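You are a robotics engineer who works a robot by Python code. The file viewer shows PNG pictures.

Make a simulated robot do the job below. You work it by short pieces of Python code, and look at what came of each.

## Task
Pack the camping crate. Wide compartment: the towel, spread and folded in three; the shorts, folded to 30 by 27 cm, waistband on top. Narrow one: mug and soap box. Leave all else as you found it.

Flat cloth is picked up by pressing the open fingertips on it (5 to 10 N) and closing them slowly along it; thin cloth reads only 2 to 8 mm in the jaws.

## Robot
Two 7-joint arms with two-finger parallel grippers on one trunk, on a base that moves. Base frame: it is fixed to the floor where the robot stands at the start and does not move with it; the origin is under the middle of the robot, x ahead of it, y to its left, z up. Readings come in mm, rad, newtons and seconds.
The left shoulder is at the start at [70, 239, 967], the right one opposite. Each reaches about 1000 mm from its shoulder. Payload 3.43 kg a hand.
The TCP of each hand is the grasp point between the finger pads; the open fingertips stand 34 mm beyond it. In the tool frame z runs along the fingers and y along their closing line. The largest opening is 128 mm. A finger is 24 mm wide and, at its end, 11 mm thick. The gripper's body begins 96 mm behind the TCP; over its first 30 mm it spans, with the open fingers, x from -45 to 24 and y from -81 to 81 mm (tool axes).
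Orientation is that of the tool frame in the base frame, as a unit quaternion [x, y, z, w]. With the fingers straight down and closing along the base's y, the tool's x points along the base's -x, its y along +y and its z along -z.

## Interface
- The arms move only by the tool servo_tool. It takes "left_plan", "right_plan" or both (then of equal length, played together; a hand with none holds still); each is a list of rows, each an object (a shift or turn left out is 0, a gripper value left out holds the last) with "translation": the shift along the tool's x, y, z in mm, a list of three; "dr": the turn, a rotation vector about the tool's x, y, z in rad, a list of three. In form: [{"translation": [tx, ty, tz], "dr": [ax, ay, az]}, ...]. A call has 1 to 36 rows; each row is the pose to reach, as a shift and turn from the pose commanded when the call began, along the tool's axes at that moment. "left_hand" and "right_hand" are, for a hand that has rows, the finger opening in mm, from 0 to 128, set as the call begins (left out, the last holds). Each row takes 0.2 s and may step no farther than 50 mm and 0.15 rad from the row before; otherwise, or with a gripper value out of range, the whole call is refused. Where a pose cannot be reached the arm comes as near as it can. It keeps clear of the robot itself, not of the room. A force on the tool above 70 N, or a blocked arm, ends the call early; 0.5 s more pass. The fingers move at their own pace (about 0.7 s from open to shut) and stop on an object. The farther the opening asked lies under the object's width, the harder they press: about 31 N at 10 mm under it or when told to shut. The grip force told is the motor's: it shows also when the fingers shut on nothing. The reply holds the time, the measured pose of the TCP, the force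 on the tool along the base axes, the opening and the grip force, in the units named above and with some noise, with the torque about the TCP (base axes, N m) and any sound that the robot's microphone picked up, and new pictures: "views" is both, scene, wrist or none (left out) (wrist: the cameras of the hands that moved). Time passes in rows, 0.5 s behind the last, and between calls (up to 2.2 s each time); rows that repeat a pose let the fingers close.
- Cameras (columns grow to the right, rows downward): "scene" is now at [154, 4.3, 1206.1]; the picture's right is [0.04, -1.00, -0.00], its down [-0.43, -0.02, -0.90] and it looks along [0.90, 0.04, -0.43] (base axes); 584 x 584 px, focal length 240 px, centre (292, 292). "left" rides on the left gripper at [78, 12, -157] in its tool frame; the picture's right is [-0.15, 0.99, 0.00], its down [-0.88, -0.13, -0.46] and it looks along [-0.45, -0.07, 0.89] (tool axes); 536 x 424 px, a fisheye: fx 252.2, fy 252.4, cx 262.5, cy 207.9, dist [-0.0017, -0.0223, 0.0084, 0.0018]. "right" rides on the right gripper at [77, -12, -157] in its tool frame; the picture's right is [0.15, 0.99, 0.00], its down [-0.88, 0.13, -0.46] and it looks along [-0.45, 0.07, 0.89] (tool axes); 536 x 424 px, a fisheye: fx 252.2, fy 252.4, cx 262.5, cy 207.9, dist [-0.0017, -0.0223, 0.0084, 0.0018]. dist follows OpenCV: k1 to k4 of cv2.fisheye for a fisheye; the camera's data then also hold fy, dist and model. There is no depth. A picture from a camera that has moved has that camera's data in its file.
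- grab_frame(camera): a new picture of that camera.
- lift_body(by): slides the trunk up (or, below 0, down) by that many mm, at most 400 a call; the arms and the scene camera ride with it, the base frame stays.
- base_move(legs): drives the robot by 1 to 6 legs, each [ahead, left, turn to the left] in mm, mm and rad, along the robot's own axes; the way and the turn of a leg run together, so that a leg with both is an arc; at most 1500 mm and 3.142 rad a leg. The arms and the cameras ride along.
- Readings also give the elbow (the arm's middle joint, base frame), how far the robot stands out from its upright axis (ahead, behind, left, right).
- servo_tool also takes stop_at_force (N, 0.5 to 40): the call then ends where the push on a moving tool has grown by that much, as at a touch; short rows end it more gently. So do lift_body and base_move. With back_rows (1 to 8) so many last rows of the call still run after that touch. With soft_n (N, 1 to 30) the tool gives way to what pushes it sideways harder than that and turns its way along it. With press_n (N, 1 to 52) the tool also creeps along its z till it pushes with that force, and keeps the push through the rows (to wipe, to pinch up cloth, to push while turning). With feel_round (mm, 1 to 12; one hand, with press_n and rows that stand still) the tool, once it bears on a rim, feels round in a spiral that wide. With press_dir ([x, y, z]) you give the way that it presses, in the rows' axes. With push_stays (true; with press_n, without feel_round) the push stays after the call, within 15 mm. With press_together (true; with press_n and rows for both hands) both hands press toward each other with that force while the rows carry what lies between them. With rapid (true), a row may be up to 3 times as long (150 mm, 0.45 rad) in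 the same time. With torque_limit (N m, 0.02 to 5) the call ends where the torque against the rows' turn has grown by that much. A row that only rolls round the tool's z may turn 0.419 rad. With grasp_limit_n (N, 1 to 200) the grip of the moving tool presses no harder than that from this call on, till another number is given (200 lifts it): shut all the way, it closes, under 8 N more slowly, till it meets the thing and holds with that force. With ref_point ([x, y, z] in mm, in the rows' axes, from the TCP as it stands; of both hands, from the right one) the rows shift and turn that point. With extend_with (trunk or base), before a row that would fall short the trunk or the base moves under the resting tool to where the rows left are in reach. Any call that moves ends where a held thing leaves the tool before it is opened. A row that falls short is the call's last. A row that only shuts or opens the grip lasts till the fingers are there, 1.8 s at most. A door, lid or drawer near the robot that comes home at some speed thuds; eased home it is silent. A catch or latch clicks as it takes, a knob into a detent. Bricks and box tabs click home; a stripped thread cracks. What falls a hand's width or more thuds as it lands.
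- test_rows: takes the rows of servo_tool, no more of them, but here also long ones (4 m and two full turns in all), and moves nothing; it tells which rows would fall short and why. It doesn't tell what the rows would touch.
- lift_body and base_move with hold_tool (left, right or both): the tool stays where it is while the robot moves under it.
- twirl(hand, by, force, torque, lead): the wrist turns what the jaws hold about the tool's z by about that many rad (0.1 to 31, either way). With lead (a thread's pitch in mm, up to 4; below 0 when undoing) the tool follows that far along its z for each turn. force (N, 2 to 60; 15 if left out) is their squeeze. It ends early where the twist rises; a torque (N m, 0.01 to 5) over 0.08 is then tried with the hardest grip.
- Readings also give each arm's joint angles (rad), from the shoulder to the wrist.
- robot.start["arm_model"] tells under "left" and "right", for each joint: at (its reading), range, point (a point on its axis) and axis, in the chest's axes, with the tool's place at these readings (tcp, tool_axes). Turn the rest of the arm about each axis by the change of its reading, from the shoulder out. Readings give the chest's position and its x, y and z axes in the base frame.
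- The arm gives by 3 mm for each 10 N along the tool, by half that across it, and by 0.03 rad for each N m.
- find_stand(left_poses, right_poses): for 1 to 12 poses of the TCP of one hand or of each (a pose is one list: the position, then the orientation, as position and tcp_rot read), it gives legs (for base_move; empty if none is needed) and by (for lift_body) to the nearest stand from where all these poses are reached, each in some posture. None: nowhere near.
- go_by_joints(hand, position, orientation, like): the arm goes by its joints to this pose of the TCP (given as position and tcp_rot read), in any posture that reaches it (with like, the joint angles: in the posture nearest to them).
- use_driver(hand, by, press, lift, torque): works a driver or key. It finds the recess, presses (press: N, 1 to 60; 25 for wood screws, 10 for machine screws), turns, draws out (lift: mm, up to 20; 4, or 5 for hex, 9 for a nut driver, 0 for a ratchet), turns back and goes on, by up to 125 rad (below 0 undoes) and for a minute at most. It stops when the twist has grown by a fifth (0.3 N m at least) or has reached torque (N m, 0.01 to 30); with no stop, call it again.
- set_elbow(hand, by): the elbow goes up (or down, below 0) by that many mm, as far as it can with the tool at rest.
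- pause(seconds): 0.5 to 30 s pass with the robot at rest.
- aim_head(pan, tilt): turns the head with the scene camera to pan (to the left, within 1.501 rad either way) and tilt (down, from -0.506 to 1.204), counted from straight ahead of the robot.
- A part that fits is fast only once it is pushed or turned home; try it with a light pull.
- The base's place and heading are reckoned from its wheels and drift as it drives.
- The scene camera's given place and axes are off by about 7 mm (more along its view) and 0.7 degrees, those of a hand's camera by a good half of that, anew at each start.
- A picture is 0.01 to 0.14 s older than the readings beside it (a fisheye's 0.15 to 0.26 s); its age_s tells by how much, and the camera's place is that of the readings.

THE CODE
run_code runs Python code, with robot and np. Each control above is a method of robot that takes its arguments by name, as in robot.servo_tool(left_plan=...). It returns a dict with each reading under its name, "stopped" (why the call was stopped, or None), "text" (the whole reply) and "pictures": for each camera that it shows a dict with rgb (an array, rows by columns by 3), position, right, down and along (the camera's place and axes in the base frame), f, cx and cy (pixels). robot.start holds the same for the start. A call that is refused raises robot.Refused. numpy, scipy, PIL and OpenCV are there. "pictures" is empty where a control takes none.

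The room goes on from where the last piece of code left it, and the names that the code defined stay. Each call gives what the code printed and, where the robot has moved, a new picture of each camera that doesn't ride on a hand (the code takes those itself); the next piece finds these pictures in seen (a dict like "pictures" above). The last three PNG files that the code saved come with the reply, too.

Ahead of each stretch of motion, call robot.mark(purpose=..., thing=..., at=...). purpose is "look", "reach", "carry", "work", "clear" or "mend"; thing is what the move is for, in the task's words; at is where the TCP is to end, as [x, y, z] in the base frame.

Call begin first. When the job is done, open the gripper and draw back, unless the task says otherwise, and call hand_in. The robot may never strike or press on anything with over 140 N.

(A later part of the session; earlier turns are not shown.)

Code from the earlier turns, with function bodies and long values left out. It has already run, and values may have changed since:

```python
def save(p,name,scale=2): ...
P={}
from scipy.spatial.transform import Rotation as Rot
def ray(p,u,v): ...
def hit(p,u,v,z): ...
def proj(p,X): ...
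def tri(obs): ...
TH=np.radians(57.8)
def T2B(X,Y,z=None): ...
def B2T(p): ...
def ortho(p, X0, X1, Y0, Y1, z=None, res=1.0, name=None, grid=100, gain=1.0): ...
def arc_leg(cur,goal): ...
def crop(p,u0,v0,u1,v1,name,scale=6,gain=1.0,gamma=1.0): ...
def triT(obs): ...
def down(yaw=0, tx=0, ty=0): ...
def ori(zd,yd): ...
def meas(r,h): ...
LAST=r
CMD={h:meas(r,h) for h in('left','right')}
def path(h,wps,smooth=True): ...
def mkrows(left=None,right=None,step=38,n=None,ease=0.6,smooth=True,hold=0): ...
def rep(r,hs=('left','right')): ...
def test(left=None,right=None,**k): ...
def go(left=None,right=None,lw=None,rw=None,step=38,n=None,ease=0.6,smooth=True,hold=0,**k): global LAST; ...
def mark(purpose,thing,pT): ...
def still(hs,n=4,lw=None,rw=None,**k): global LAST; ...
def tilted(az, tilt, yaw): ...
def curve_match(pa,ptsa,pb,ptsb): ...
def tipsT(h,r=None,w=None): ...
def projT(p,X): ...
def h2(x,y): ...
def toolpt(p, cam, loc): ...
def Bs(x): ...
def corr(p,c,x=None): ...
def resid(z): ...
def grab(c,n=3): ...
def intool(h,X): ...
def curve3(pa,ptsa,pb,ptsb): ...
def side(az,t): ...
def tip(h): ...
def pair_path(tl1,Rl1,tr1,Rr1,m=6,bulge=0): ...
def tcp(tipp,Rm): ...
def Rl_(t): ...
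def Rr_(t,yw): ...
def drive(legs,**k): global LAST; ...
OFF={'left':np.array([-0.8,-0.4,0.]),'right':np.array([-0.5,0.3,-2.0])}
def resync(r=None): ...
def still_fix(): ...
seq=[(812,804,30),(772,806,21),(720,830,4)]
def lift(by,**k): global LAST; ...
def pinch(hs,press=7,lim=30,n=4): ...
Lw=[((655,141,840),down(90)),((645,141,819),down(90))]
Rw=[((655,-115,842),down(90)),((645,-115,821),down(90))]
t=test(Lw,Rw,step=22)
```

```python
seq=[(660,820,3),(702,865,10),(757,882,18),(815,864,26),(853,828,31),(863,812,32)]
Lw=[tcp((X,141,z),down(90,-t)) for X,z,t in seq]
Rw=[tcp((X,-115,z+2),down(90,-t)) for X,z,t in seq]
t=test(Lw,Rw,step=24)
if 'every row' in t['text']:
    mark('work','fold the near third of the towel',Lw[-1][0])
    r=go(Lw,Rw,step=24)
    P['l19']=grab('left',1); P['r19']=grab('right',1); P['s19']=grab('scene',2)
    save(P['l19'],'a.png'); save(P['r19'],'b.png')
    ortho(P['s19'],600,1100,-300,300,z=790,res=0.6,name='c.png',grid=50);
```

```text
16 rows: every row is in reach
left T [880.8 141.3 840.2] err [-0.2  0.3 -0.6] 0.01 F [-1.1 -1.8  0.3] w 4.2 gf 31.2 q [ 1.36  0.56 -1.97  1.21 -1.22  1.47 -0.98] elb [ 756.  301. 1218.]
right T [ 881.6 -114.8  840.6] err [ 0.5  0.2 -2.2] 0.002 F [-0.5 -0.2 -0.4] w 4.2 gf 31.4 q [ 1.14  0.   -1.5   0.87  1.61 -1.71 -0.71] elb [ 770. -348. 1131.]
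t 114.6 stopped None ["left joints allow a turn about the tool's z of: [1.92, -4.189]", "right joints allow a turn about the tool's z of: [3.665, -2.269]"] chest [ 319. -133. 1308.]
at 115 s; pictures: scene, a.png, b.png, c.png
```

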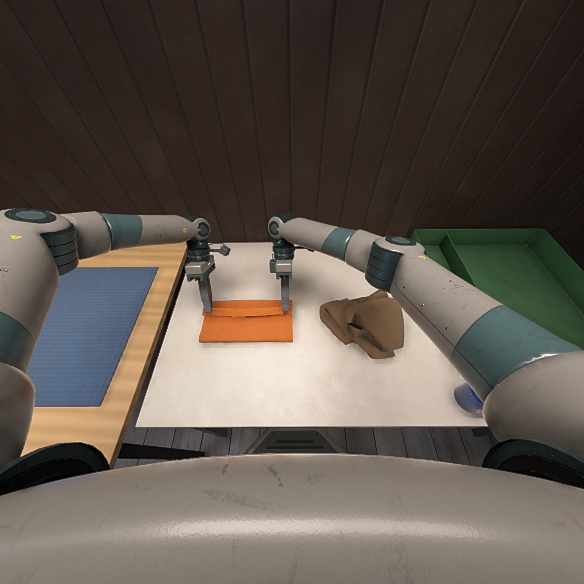

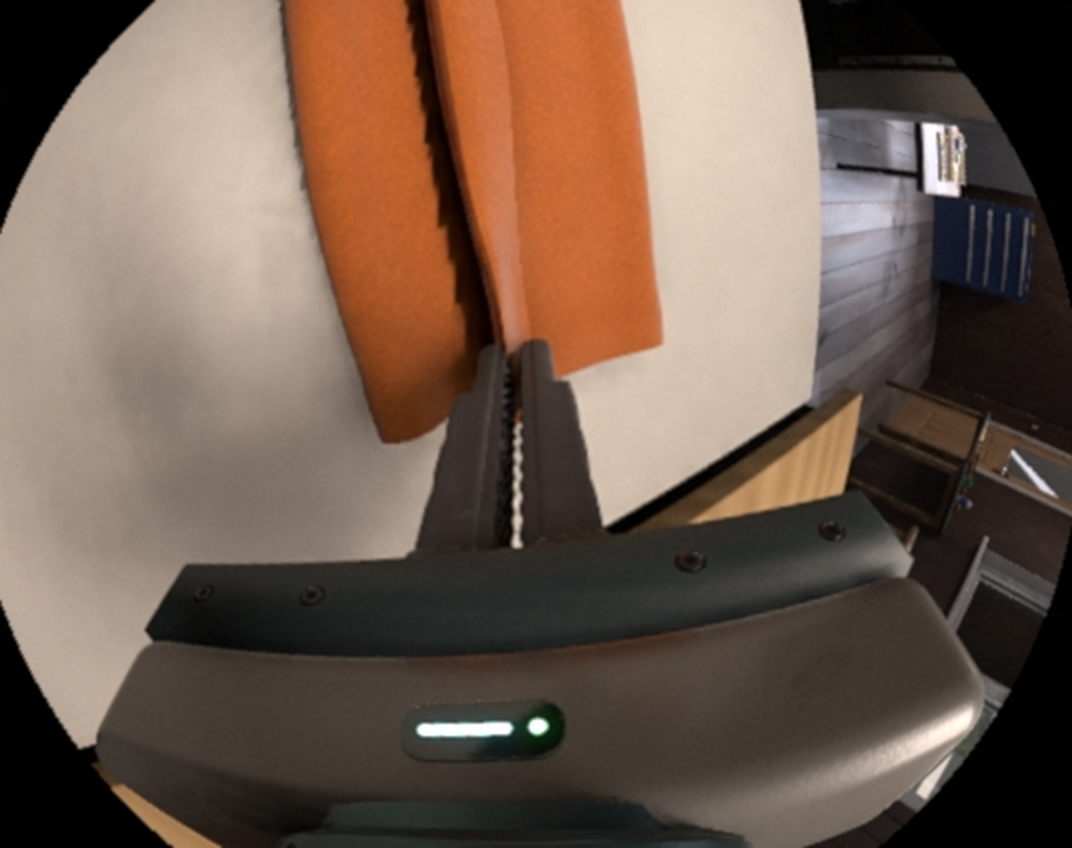

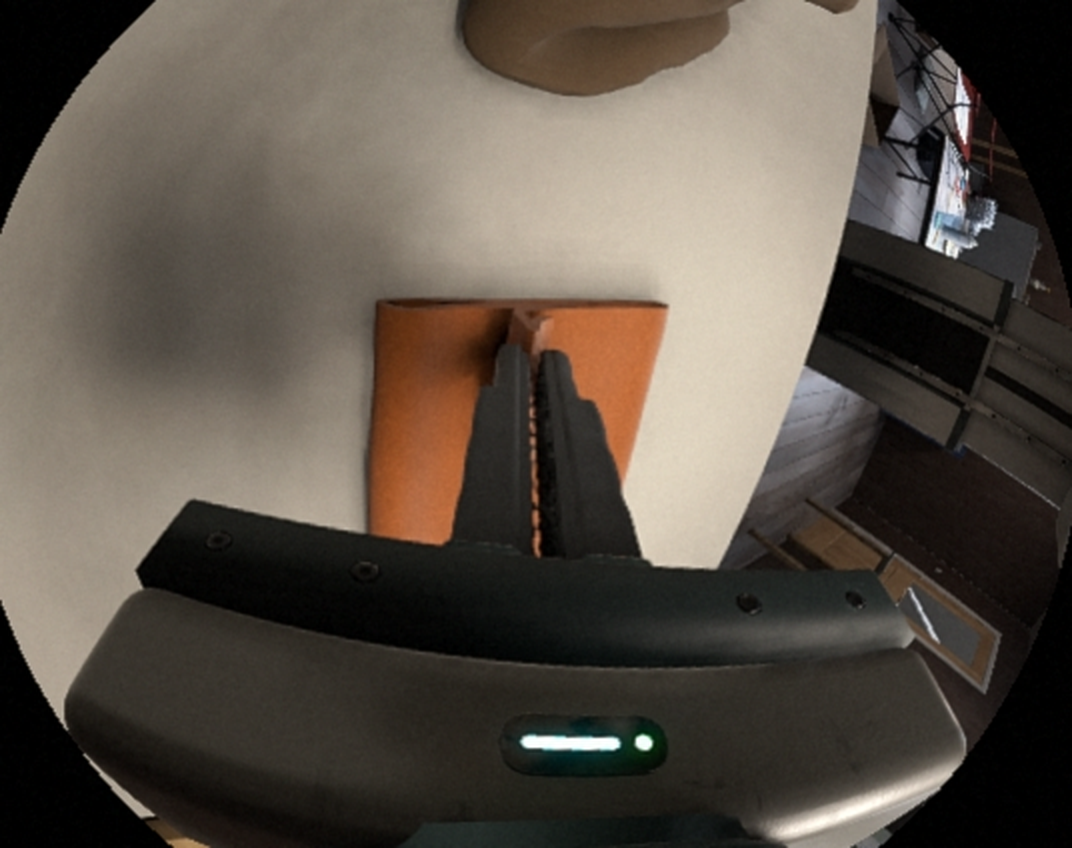

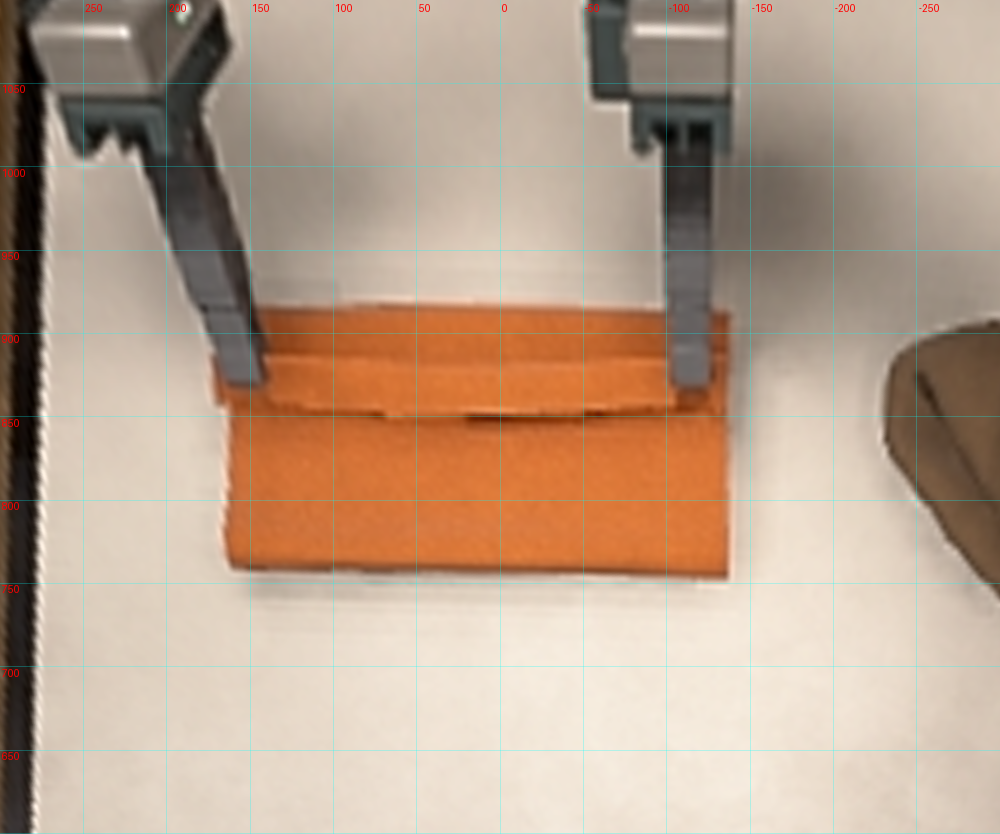

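```python
seq=[(872,814,30),(908,818,21),(925,845,3)]
Lw=[tcp((X,141,z),down(90,-t)) for X,z,t in seq]
Rw=[tcp((X,-115,z+2),down(90,-t)) for X,z,t in seq]
t=test(Lw,Rw,step=24)
if 'every row' in t['text']:
    mark('clear','folded towel edge',Lw[-1][0])
    r=go(Lw,Rw,step=24,lw=30,rw=30)
    P['l20']=grab('left',2); P['r20']=grab('right',2); P['s20']=grab('scene',2)
    save(P['l20'],'a.png'); save(P['r20'],'b.png')
    ortho(P['s20'],600,1100,-300,300,z=792,res=0.6,name='c.png',grid=50);
```

```text
8 rows: every row is in reach
left T [926.  140.8 878.5] err [-0.8 -0.2 -0.5] 0.004 F [-0.3  0.1 -0.3] w 30.2 gf 0.1 q [ 1.52  0.72 -2.01  1.61 -1.6   1.12 -0.66] elb [ 728.  359. 1274.]
right T [ 926.2 -114.5  879. ] err [-0.6  0.5 -2. ] 0.004 F [ 0.   0.  -0.4] w 30.0 gf 0.0 q [ 1.24  0.16 -1.58  1.35  1.31 -1.46 -0.37] elb [ 785. -415. 1170.]
t 116.6 stopped None ["left joints allow a turn about the tool's z of: [2.269, -3.665]", "right joints allow a turn about the tool's z of: [3.84, -2.618]"] chest [ 319. -134. 1307.]
at 117 s; pictures: scene, a.png, b.png, c.png
```

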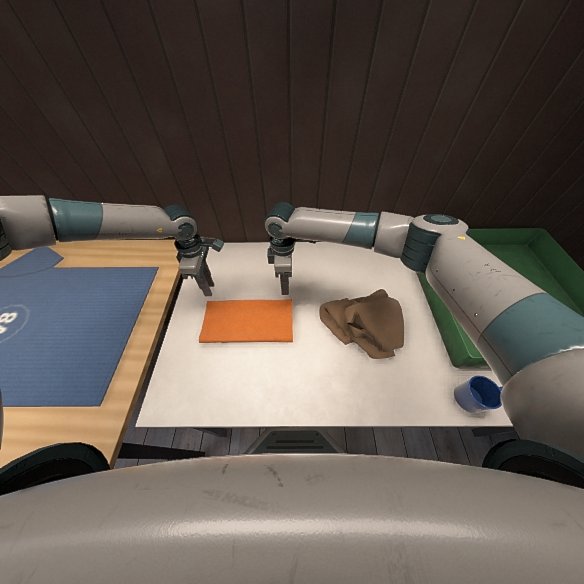

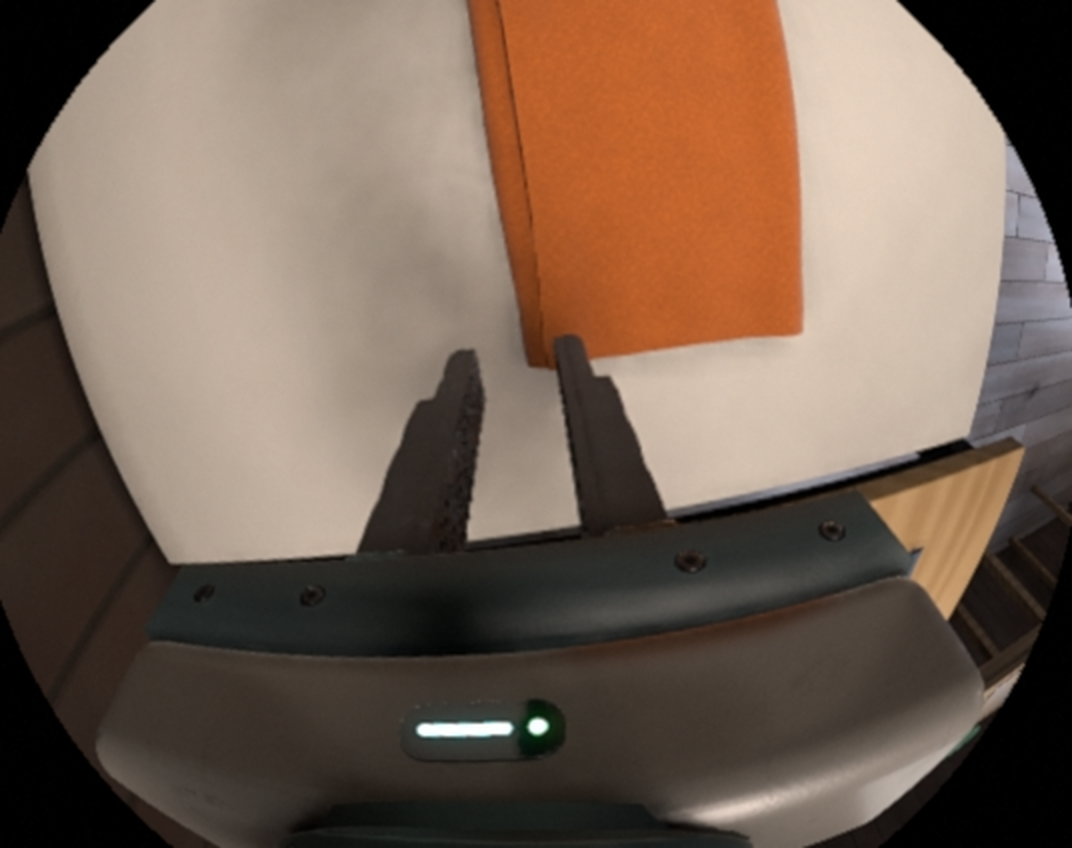

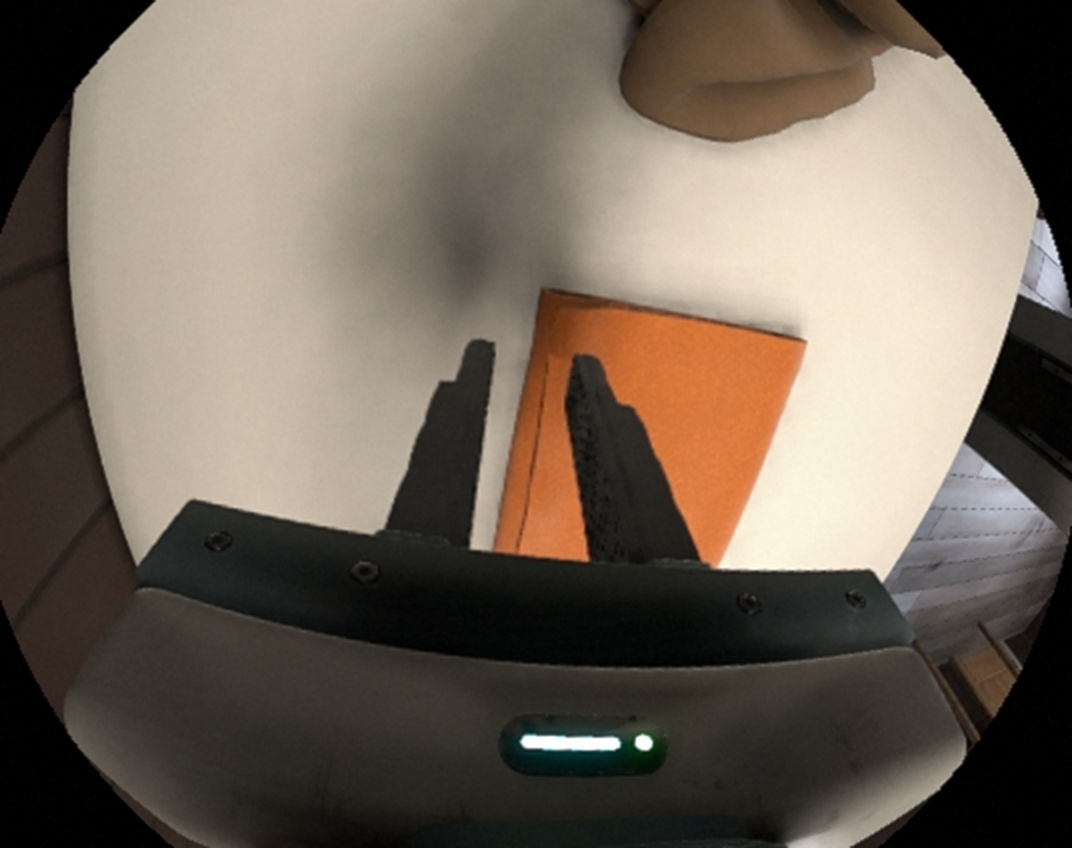

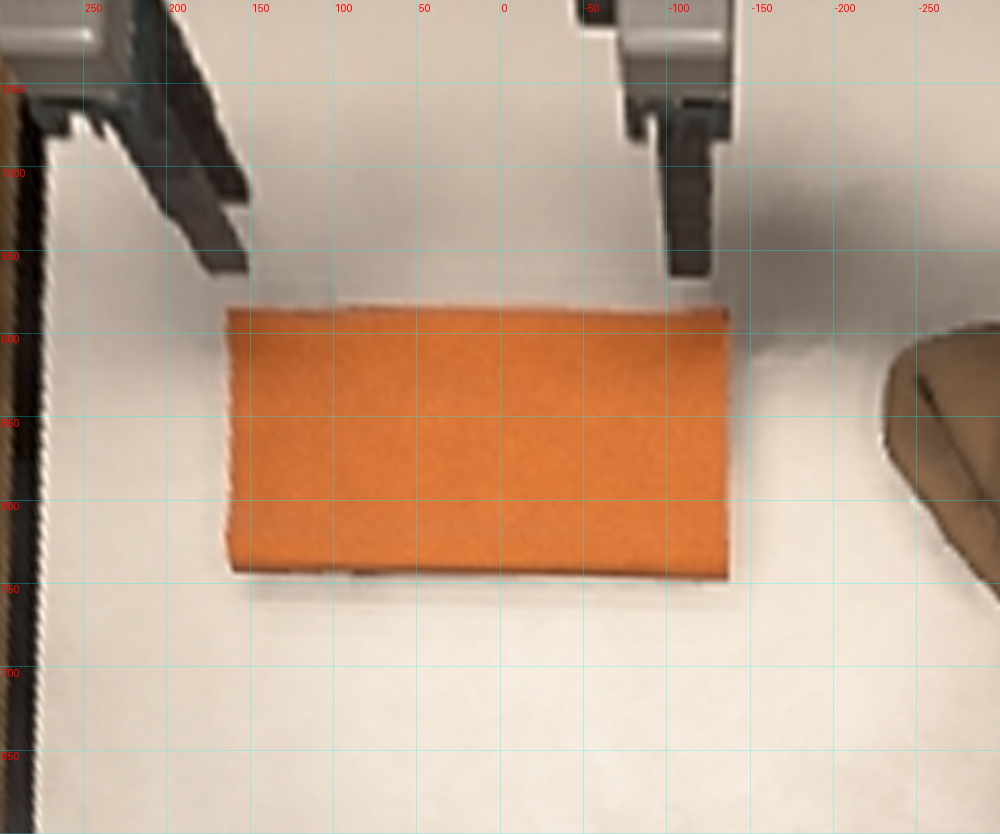

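```python
Rg=down(90,-7)
Lw=[tcp((893,139,815),Rg),tcp((891,139,790),Rg)]
Rw=[tcp((891,-112,817),Rg),tcp((889,-112,792),Rg)]
t=test(Lw,Rw,step=18)
mark('reach','folded towel',Lw[-1][0])
r=go(Lw,Rw,step=18,lw=60,rw=60)
r=still(['left','right'],n=4,press_n=7)
P['l21']=grab('left',1); P['r21']=grab('right',1)
save(P['l21'],'a.png'); save(P['r21'],'b.png')
```

```text
5 rows: every row is in reach
left T [894.6 138.8 823.5] err [-0.5 -0.2 -0.2] 0.005 F [ 0.  -0.6  1.3] w 60.3 gf 0.5 q [ 1.43  0.7  -2.05  1.58 -1.6   1.07 -0.66] elb [ 731.  352. 1245.]
right T [ 892.8 -111.4  823.8] err [-0.4  0.6 -1.9] 0.006 F [ 0.2 -0.1  0.7] w 60.1 gf 0.1 q [ 1.17  0.14 -1.62  1.32  1.31 -1.42 -0.38] elb [ 773. -409. 1137.]
t 118.0 stopped None ["left joints allow a turn about the tool's z of: [2.269, -3.665]", "right joints allow a turn about the tool's z of: [4.014, -2.618]"] chest [ 319. -134. 1307.]
left T [894.4 138.8 820.5] err [-0.7 -0.2 -3.2] 0.005 F [ 0.2 -0.3  4.2] w 60.3 gf 0.0 q [ 1.43  0.69 -2.05  1.58 -1.6   1.07 -0.66] elb [ 730.  351. 1243.]
right T [ 892.2 -111.5  820.6] err [-0.9  0.5 -5.1] 0.008 F [ 1.5 -0.5  6.5] w 60.1 gf 0.1 q [ 1.16  0.14 -1.62  1.32  1.3  -1.42 -0.38] elb [ 772. -408. 1135.]
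t 119.1 stopped None ["left joints allow a turn about the tool's z of: [2.269, -3.665]", "right joints allow a turn about the tool's z of: [4.014, -2.618]"] chest [ 318. -134. 1307.]
at 119 s; pictures: scene, a.png, b.png
```

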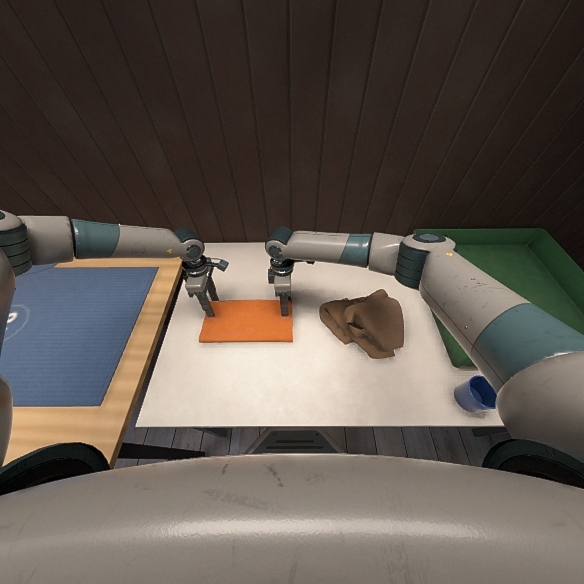

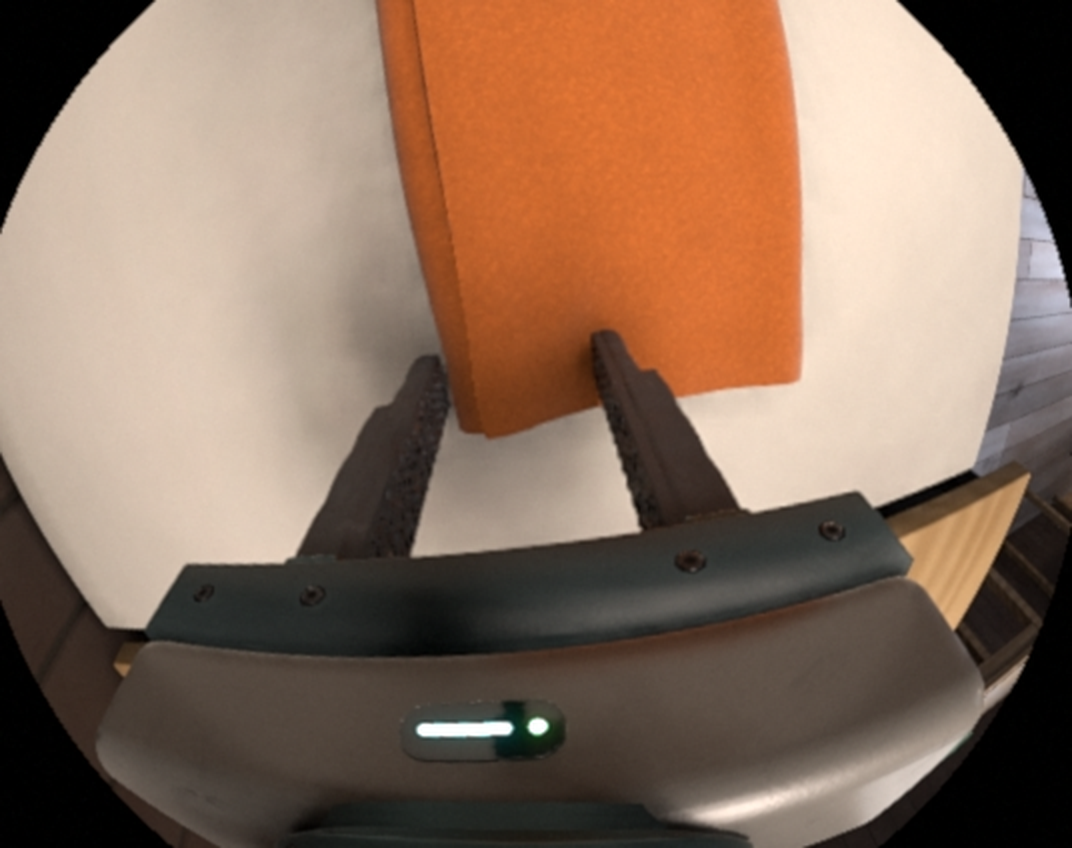

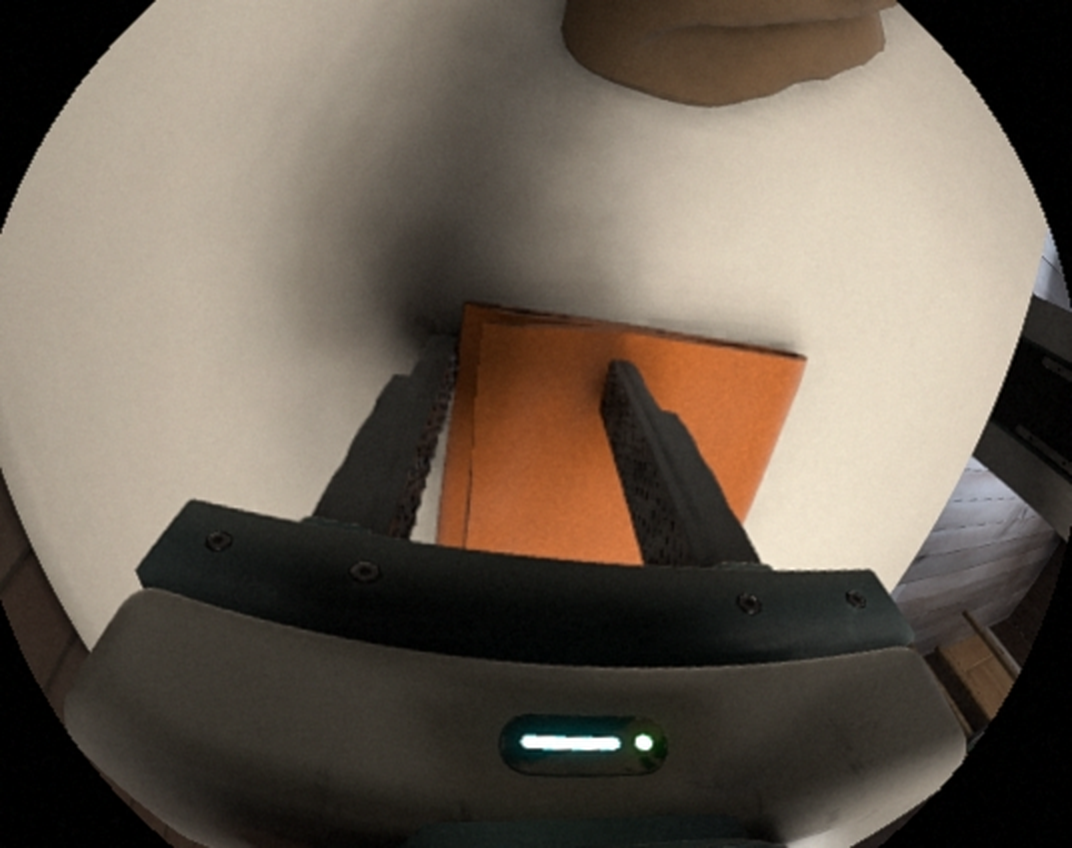

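```python
mark('work','pinch the folded towel',CMD['left'][0])
r=still(['left','right'],n=5,press_n=7,lw=0,rw=0,grasp_limit_n=30)
still_fix()
P['l21']=grab('left',1); P['r21']=grab('right',1); P['s21']=grab('scene',2)
crop(P['l21'],150,60,420,260,'a.png',4,gain=1.2,gamma=0.8); crop(P['r21'],180,110,430,280,'b.png',4,gain=1.2,gamma=0.8)
crop(P['s21'],180,270,320,360,'c.png',8)
```

```text
left T [893.7 138.6 821.1] err [-1.4 -0.4  0.6] 0.009 F [-1.9 -0.7  7.8] w 10.1 gf 31.0 q [ 1.42  0.69 -2.05  1.56 -1.58  1.08 -0.68] elb [ 731.  349. 1242.]
right T [ 891.  -110.8  822.2] err [-2.2  1.2  1.6] 0.004 F [-1.9  1.1  6.9] w 11.3 gf 30.6 q [ 1.16  0.14 -1.61  1.32  1.31 -1.42 -0.38] elb [ 771. -409. 1134.]
t 121.5 stopped None ["left joints allow a turn about the tool's z of: [2.269, -3.665]", "right joints allow a turn about the tool's z of: [4.014, -2.618]"] chest [ 317. -134. 1307.]
at 122 s; pictures: scene, a.png, b.png, c.png
```

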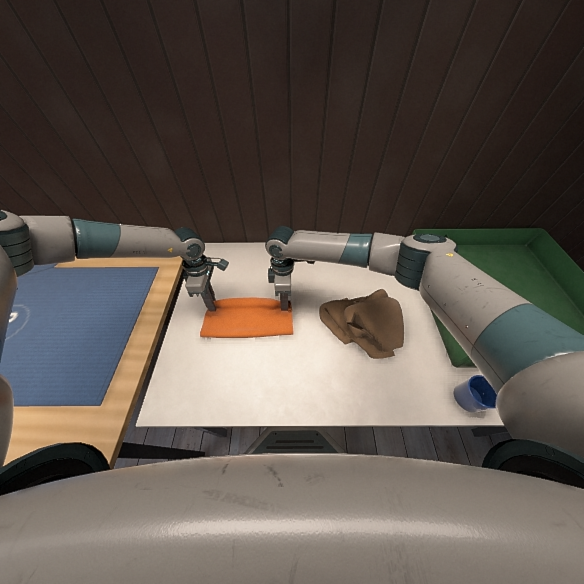

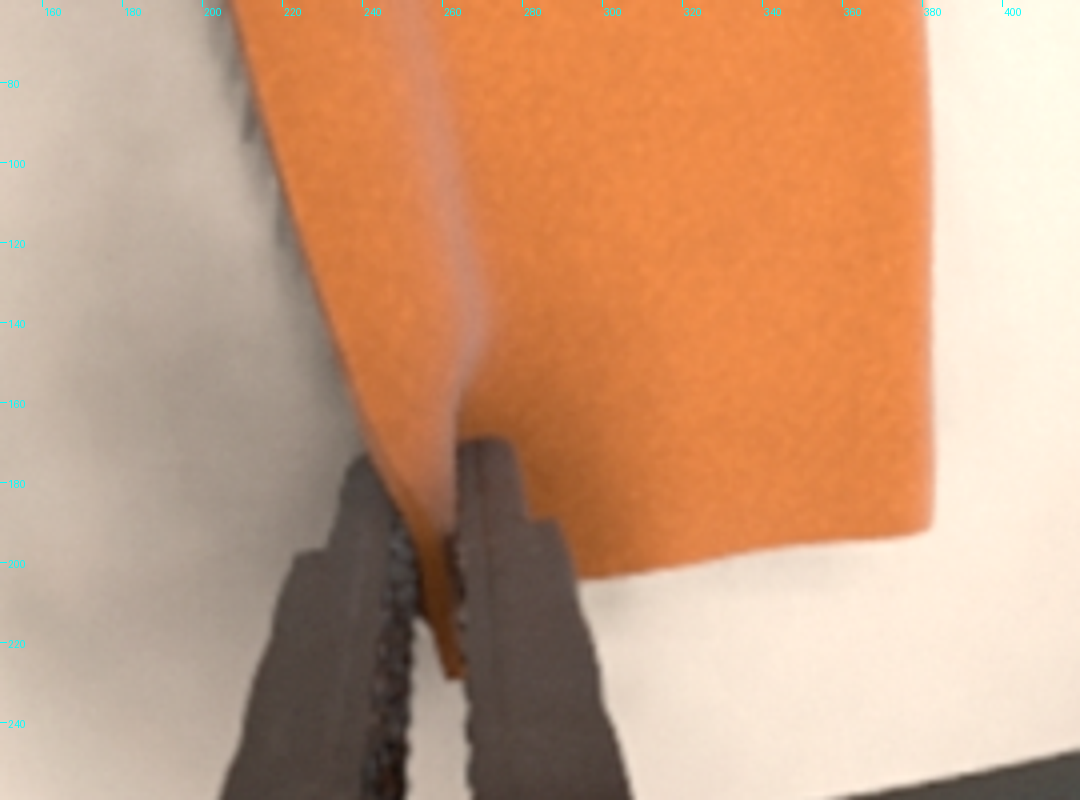

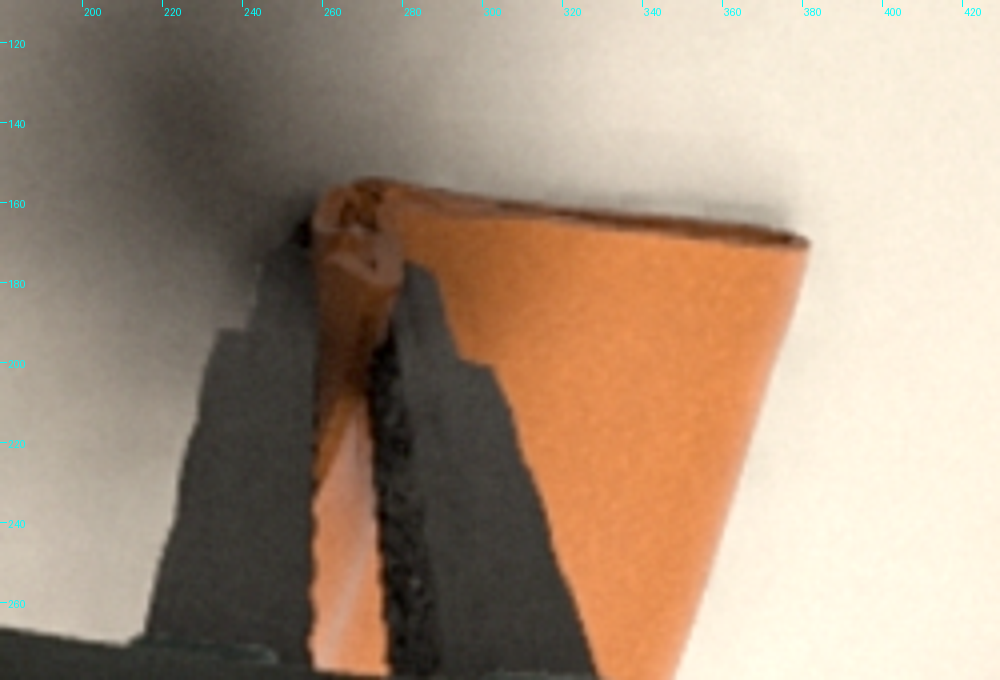

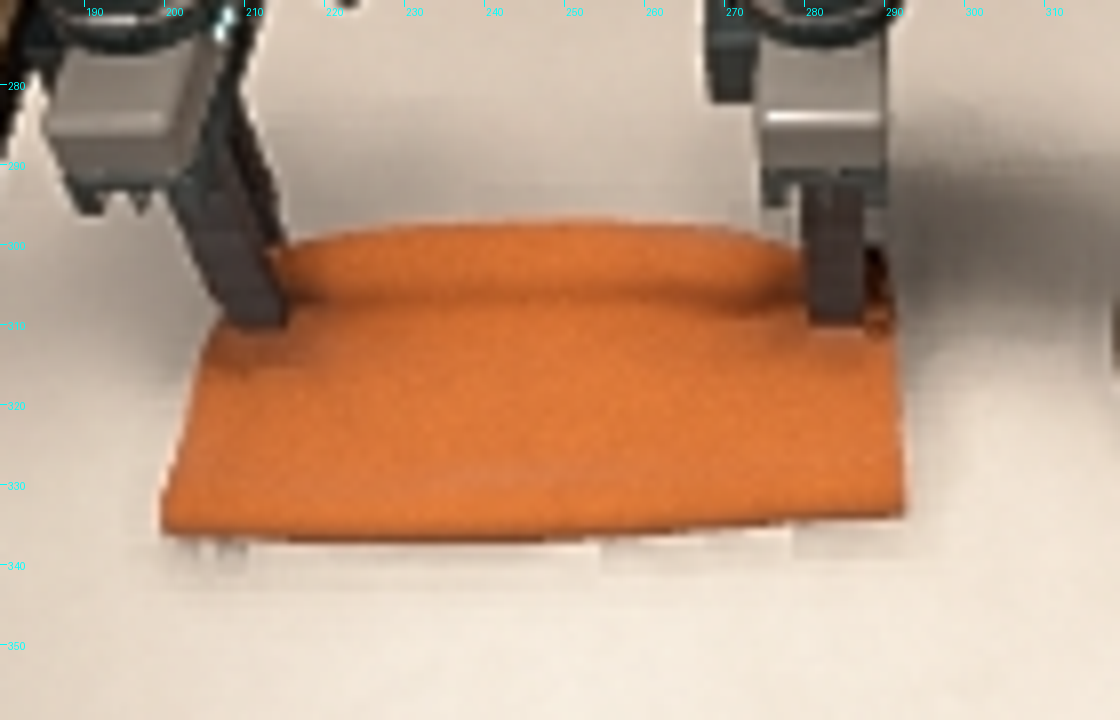

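```python
Rg=down(90,-7)
Lw=[tcp((875,139,840),Rg),tcp((830,139,920),Rg),tcp((800,110,1040),down(90,-5))]
Rw=[tcp((873,-112,842),Rg),tcp((828,-112,922),Rg),tcp((798,-141,1042),down(90,-5))]
t=test(Lw,Rw,step=30)
if 'every row' in t['text']:
    mark('carry','folded towel',Lw[-1][0])
    r=go(Lw,Rw,step=30)
    P['l22']=grab('left',1); P['r22']=grab('right',1); P['s22']=grab('scene',1)
    save(P['l22'],'a.png'); save(P['r22'],'b.png')
    crop(P['s22'],130,180,340,360,'c.png',5)
```

```text
12 rows: every row is in reach
left T [ 801.2  109.7 1073.8] err [-1.8 -0.3 -0.1] 0.005 F [-0.1 -1.4 -0.7] w 9.9 gf 29.7 q [ 1.86  0.88 -1.93  2.14 -1.41  1.38 -0.35] elb [ 678.  410. 1379.]
right T [ 799.5 -140.7 1072.6] err [-1.5  0.3 -3.3] 0.005 F [-0.2  0.9 -0.7] w 11.1 gf 29.3 q [ 1.44  0.3  -1.41  1.93  1.59 -1.72  0.05] elb [ 795. -476. 1259.]
t 124.4 stopped None ["left joints allow a turn about the tool's z of: [2.618, -3.316]", "right joints allow a turn about the tool's z of: [2.967, -2.967]"] chest [ 318. -134. 1306.]
at 125 s; pictures: scene, a.png, b.png, c.png
```

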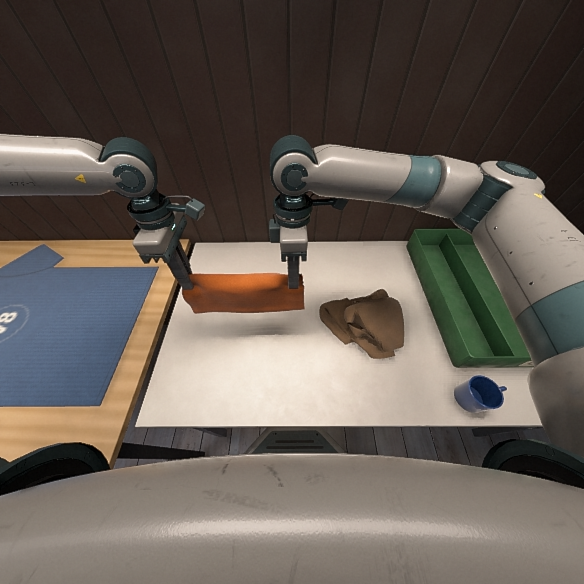

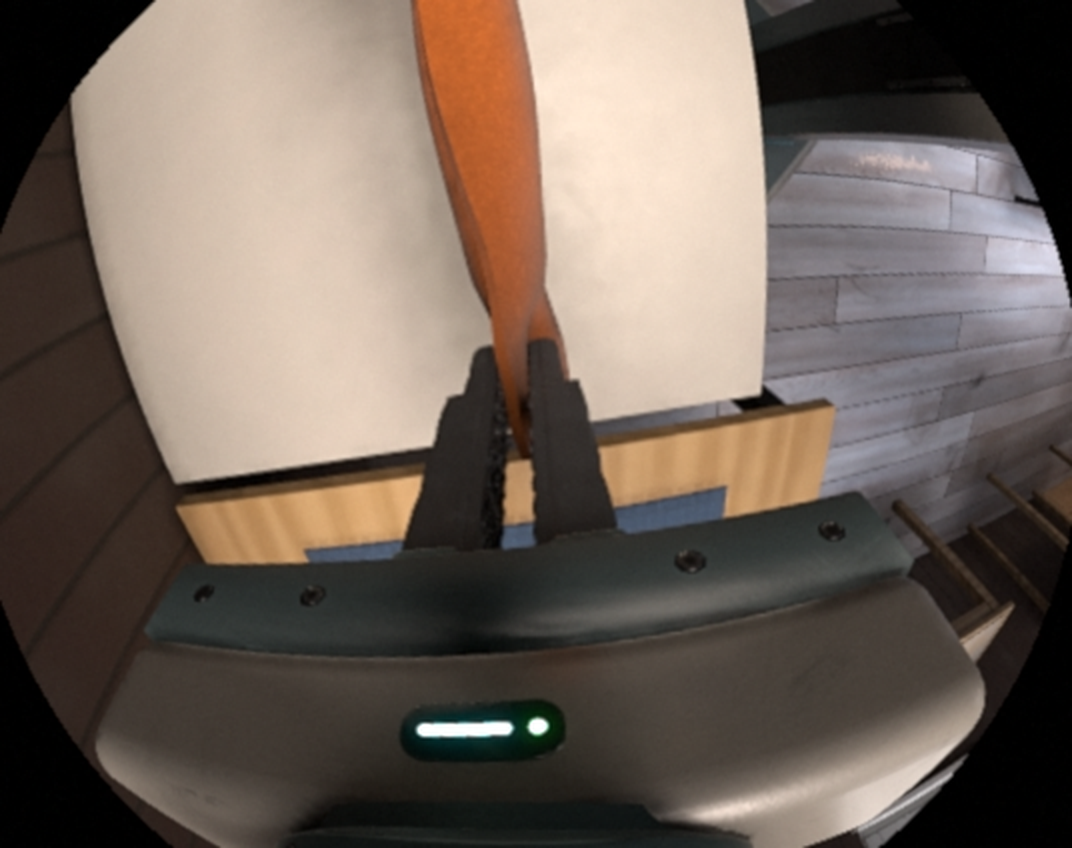

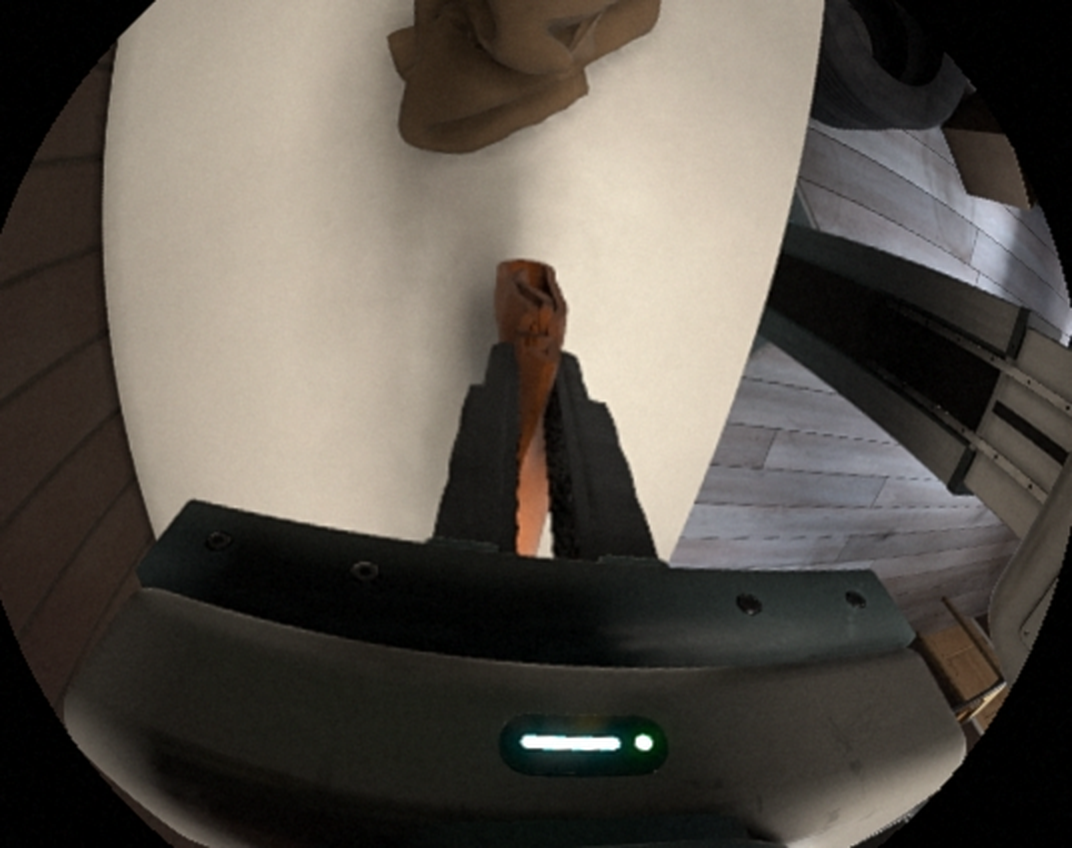

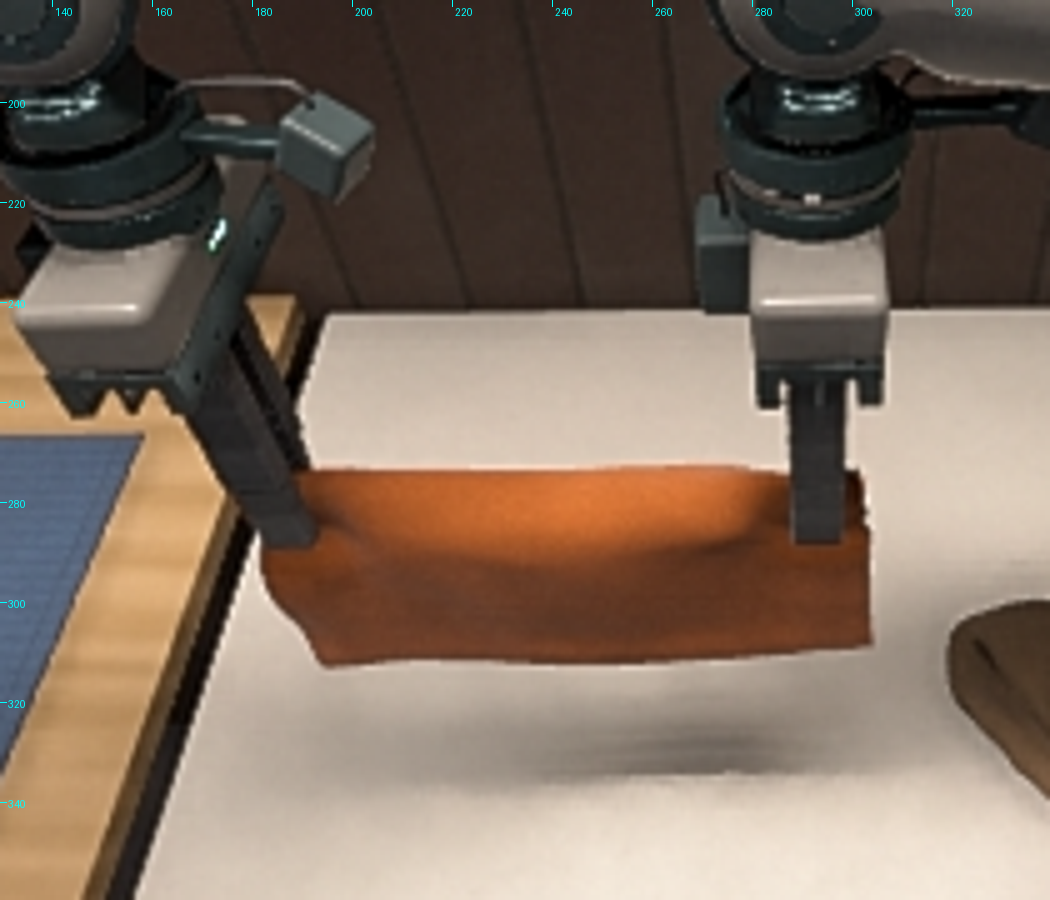

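```python
def drive_to(X,Y,hd,**k):
    global LAST
    g=T2B(X,Y); leg=arc_leg(LAST['robot x, y, heading'],[g[0],g[1],TH+np.radians(hd)])
    old=LAST; pre={h:(meas(old,h),CMD[h]) for h in CMD}
    r=robot.base_move(legs=[leg],**k); LAST=r
    dh=r['robot x, y, heading'][2]-old['robot x, y, heading'][2] if 'hold_tool' not in k else 0
    Rd=Rot.from_euler('z',dh).as_matrix()
    for h in CMD:
        (pm,Rm),(pc,Rc)=pre[h]; p,_=meas(r,h); CMD[h]=(p-Rd@(pm-pc),Rd@Rc)
    b=r['robot x, y, heading']; rep(r); print('robot T',B2T([b[0],b[1],0]).round(0),np.degrees(b[2]-TH).round(1)); return r
mark('carry','folded towel to the crate',(930,-365,1074))
r=drive_to(425,-410,-20)
P['l23']=grab('left',1); P['r23']=grab('right',2); P['s23']=grab('scene',2)
save(P['r23'],'b.png'); save(P['s23'],'a.png')
ortho(P['s23'],500,1300,-1250,-450,z=865,res=0.9,name='c.png',grid=50,gain=1.4);
```

```text
left T [ 963.7 -346.4 1073.4] err [-1.8  0.3 -0.1] 0.004 F [-0.7 -1.3 -0.6] w 9.9 gf 29.7 q [ 1.86  0.87 -1.93  2.14 -1.41  1.39 -0.34] elb [ 948.  -22. 1380.]
right T [ 878.3 -581.4 1072.1] err [-1.3  0.7 -3.3] 0.002 F [ 0.1  0.6 -0.7] w 10.9 gf 29.3 q [ 1.45  0.3  -1.41  1.94  1.58 -1.73  0.05] elb [ 763. -894. 1260.]
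t 127.6 stopped None [] chest [ 427. -415. 1306.]
robot T [ 423. -414.    0.] -19.9
at 128 s; pictures: scene, b.png, a.png, c.png
```

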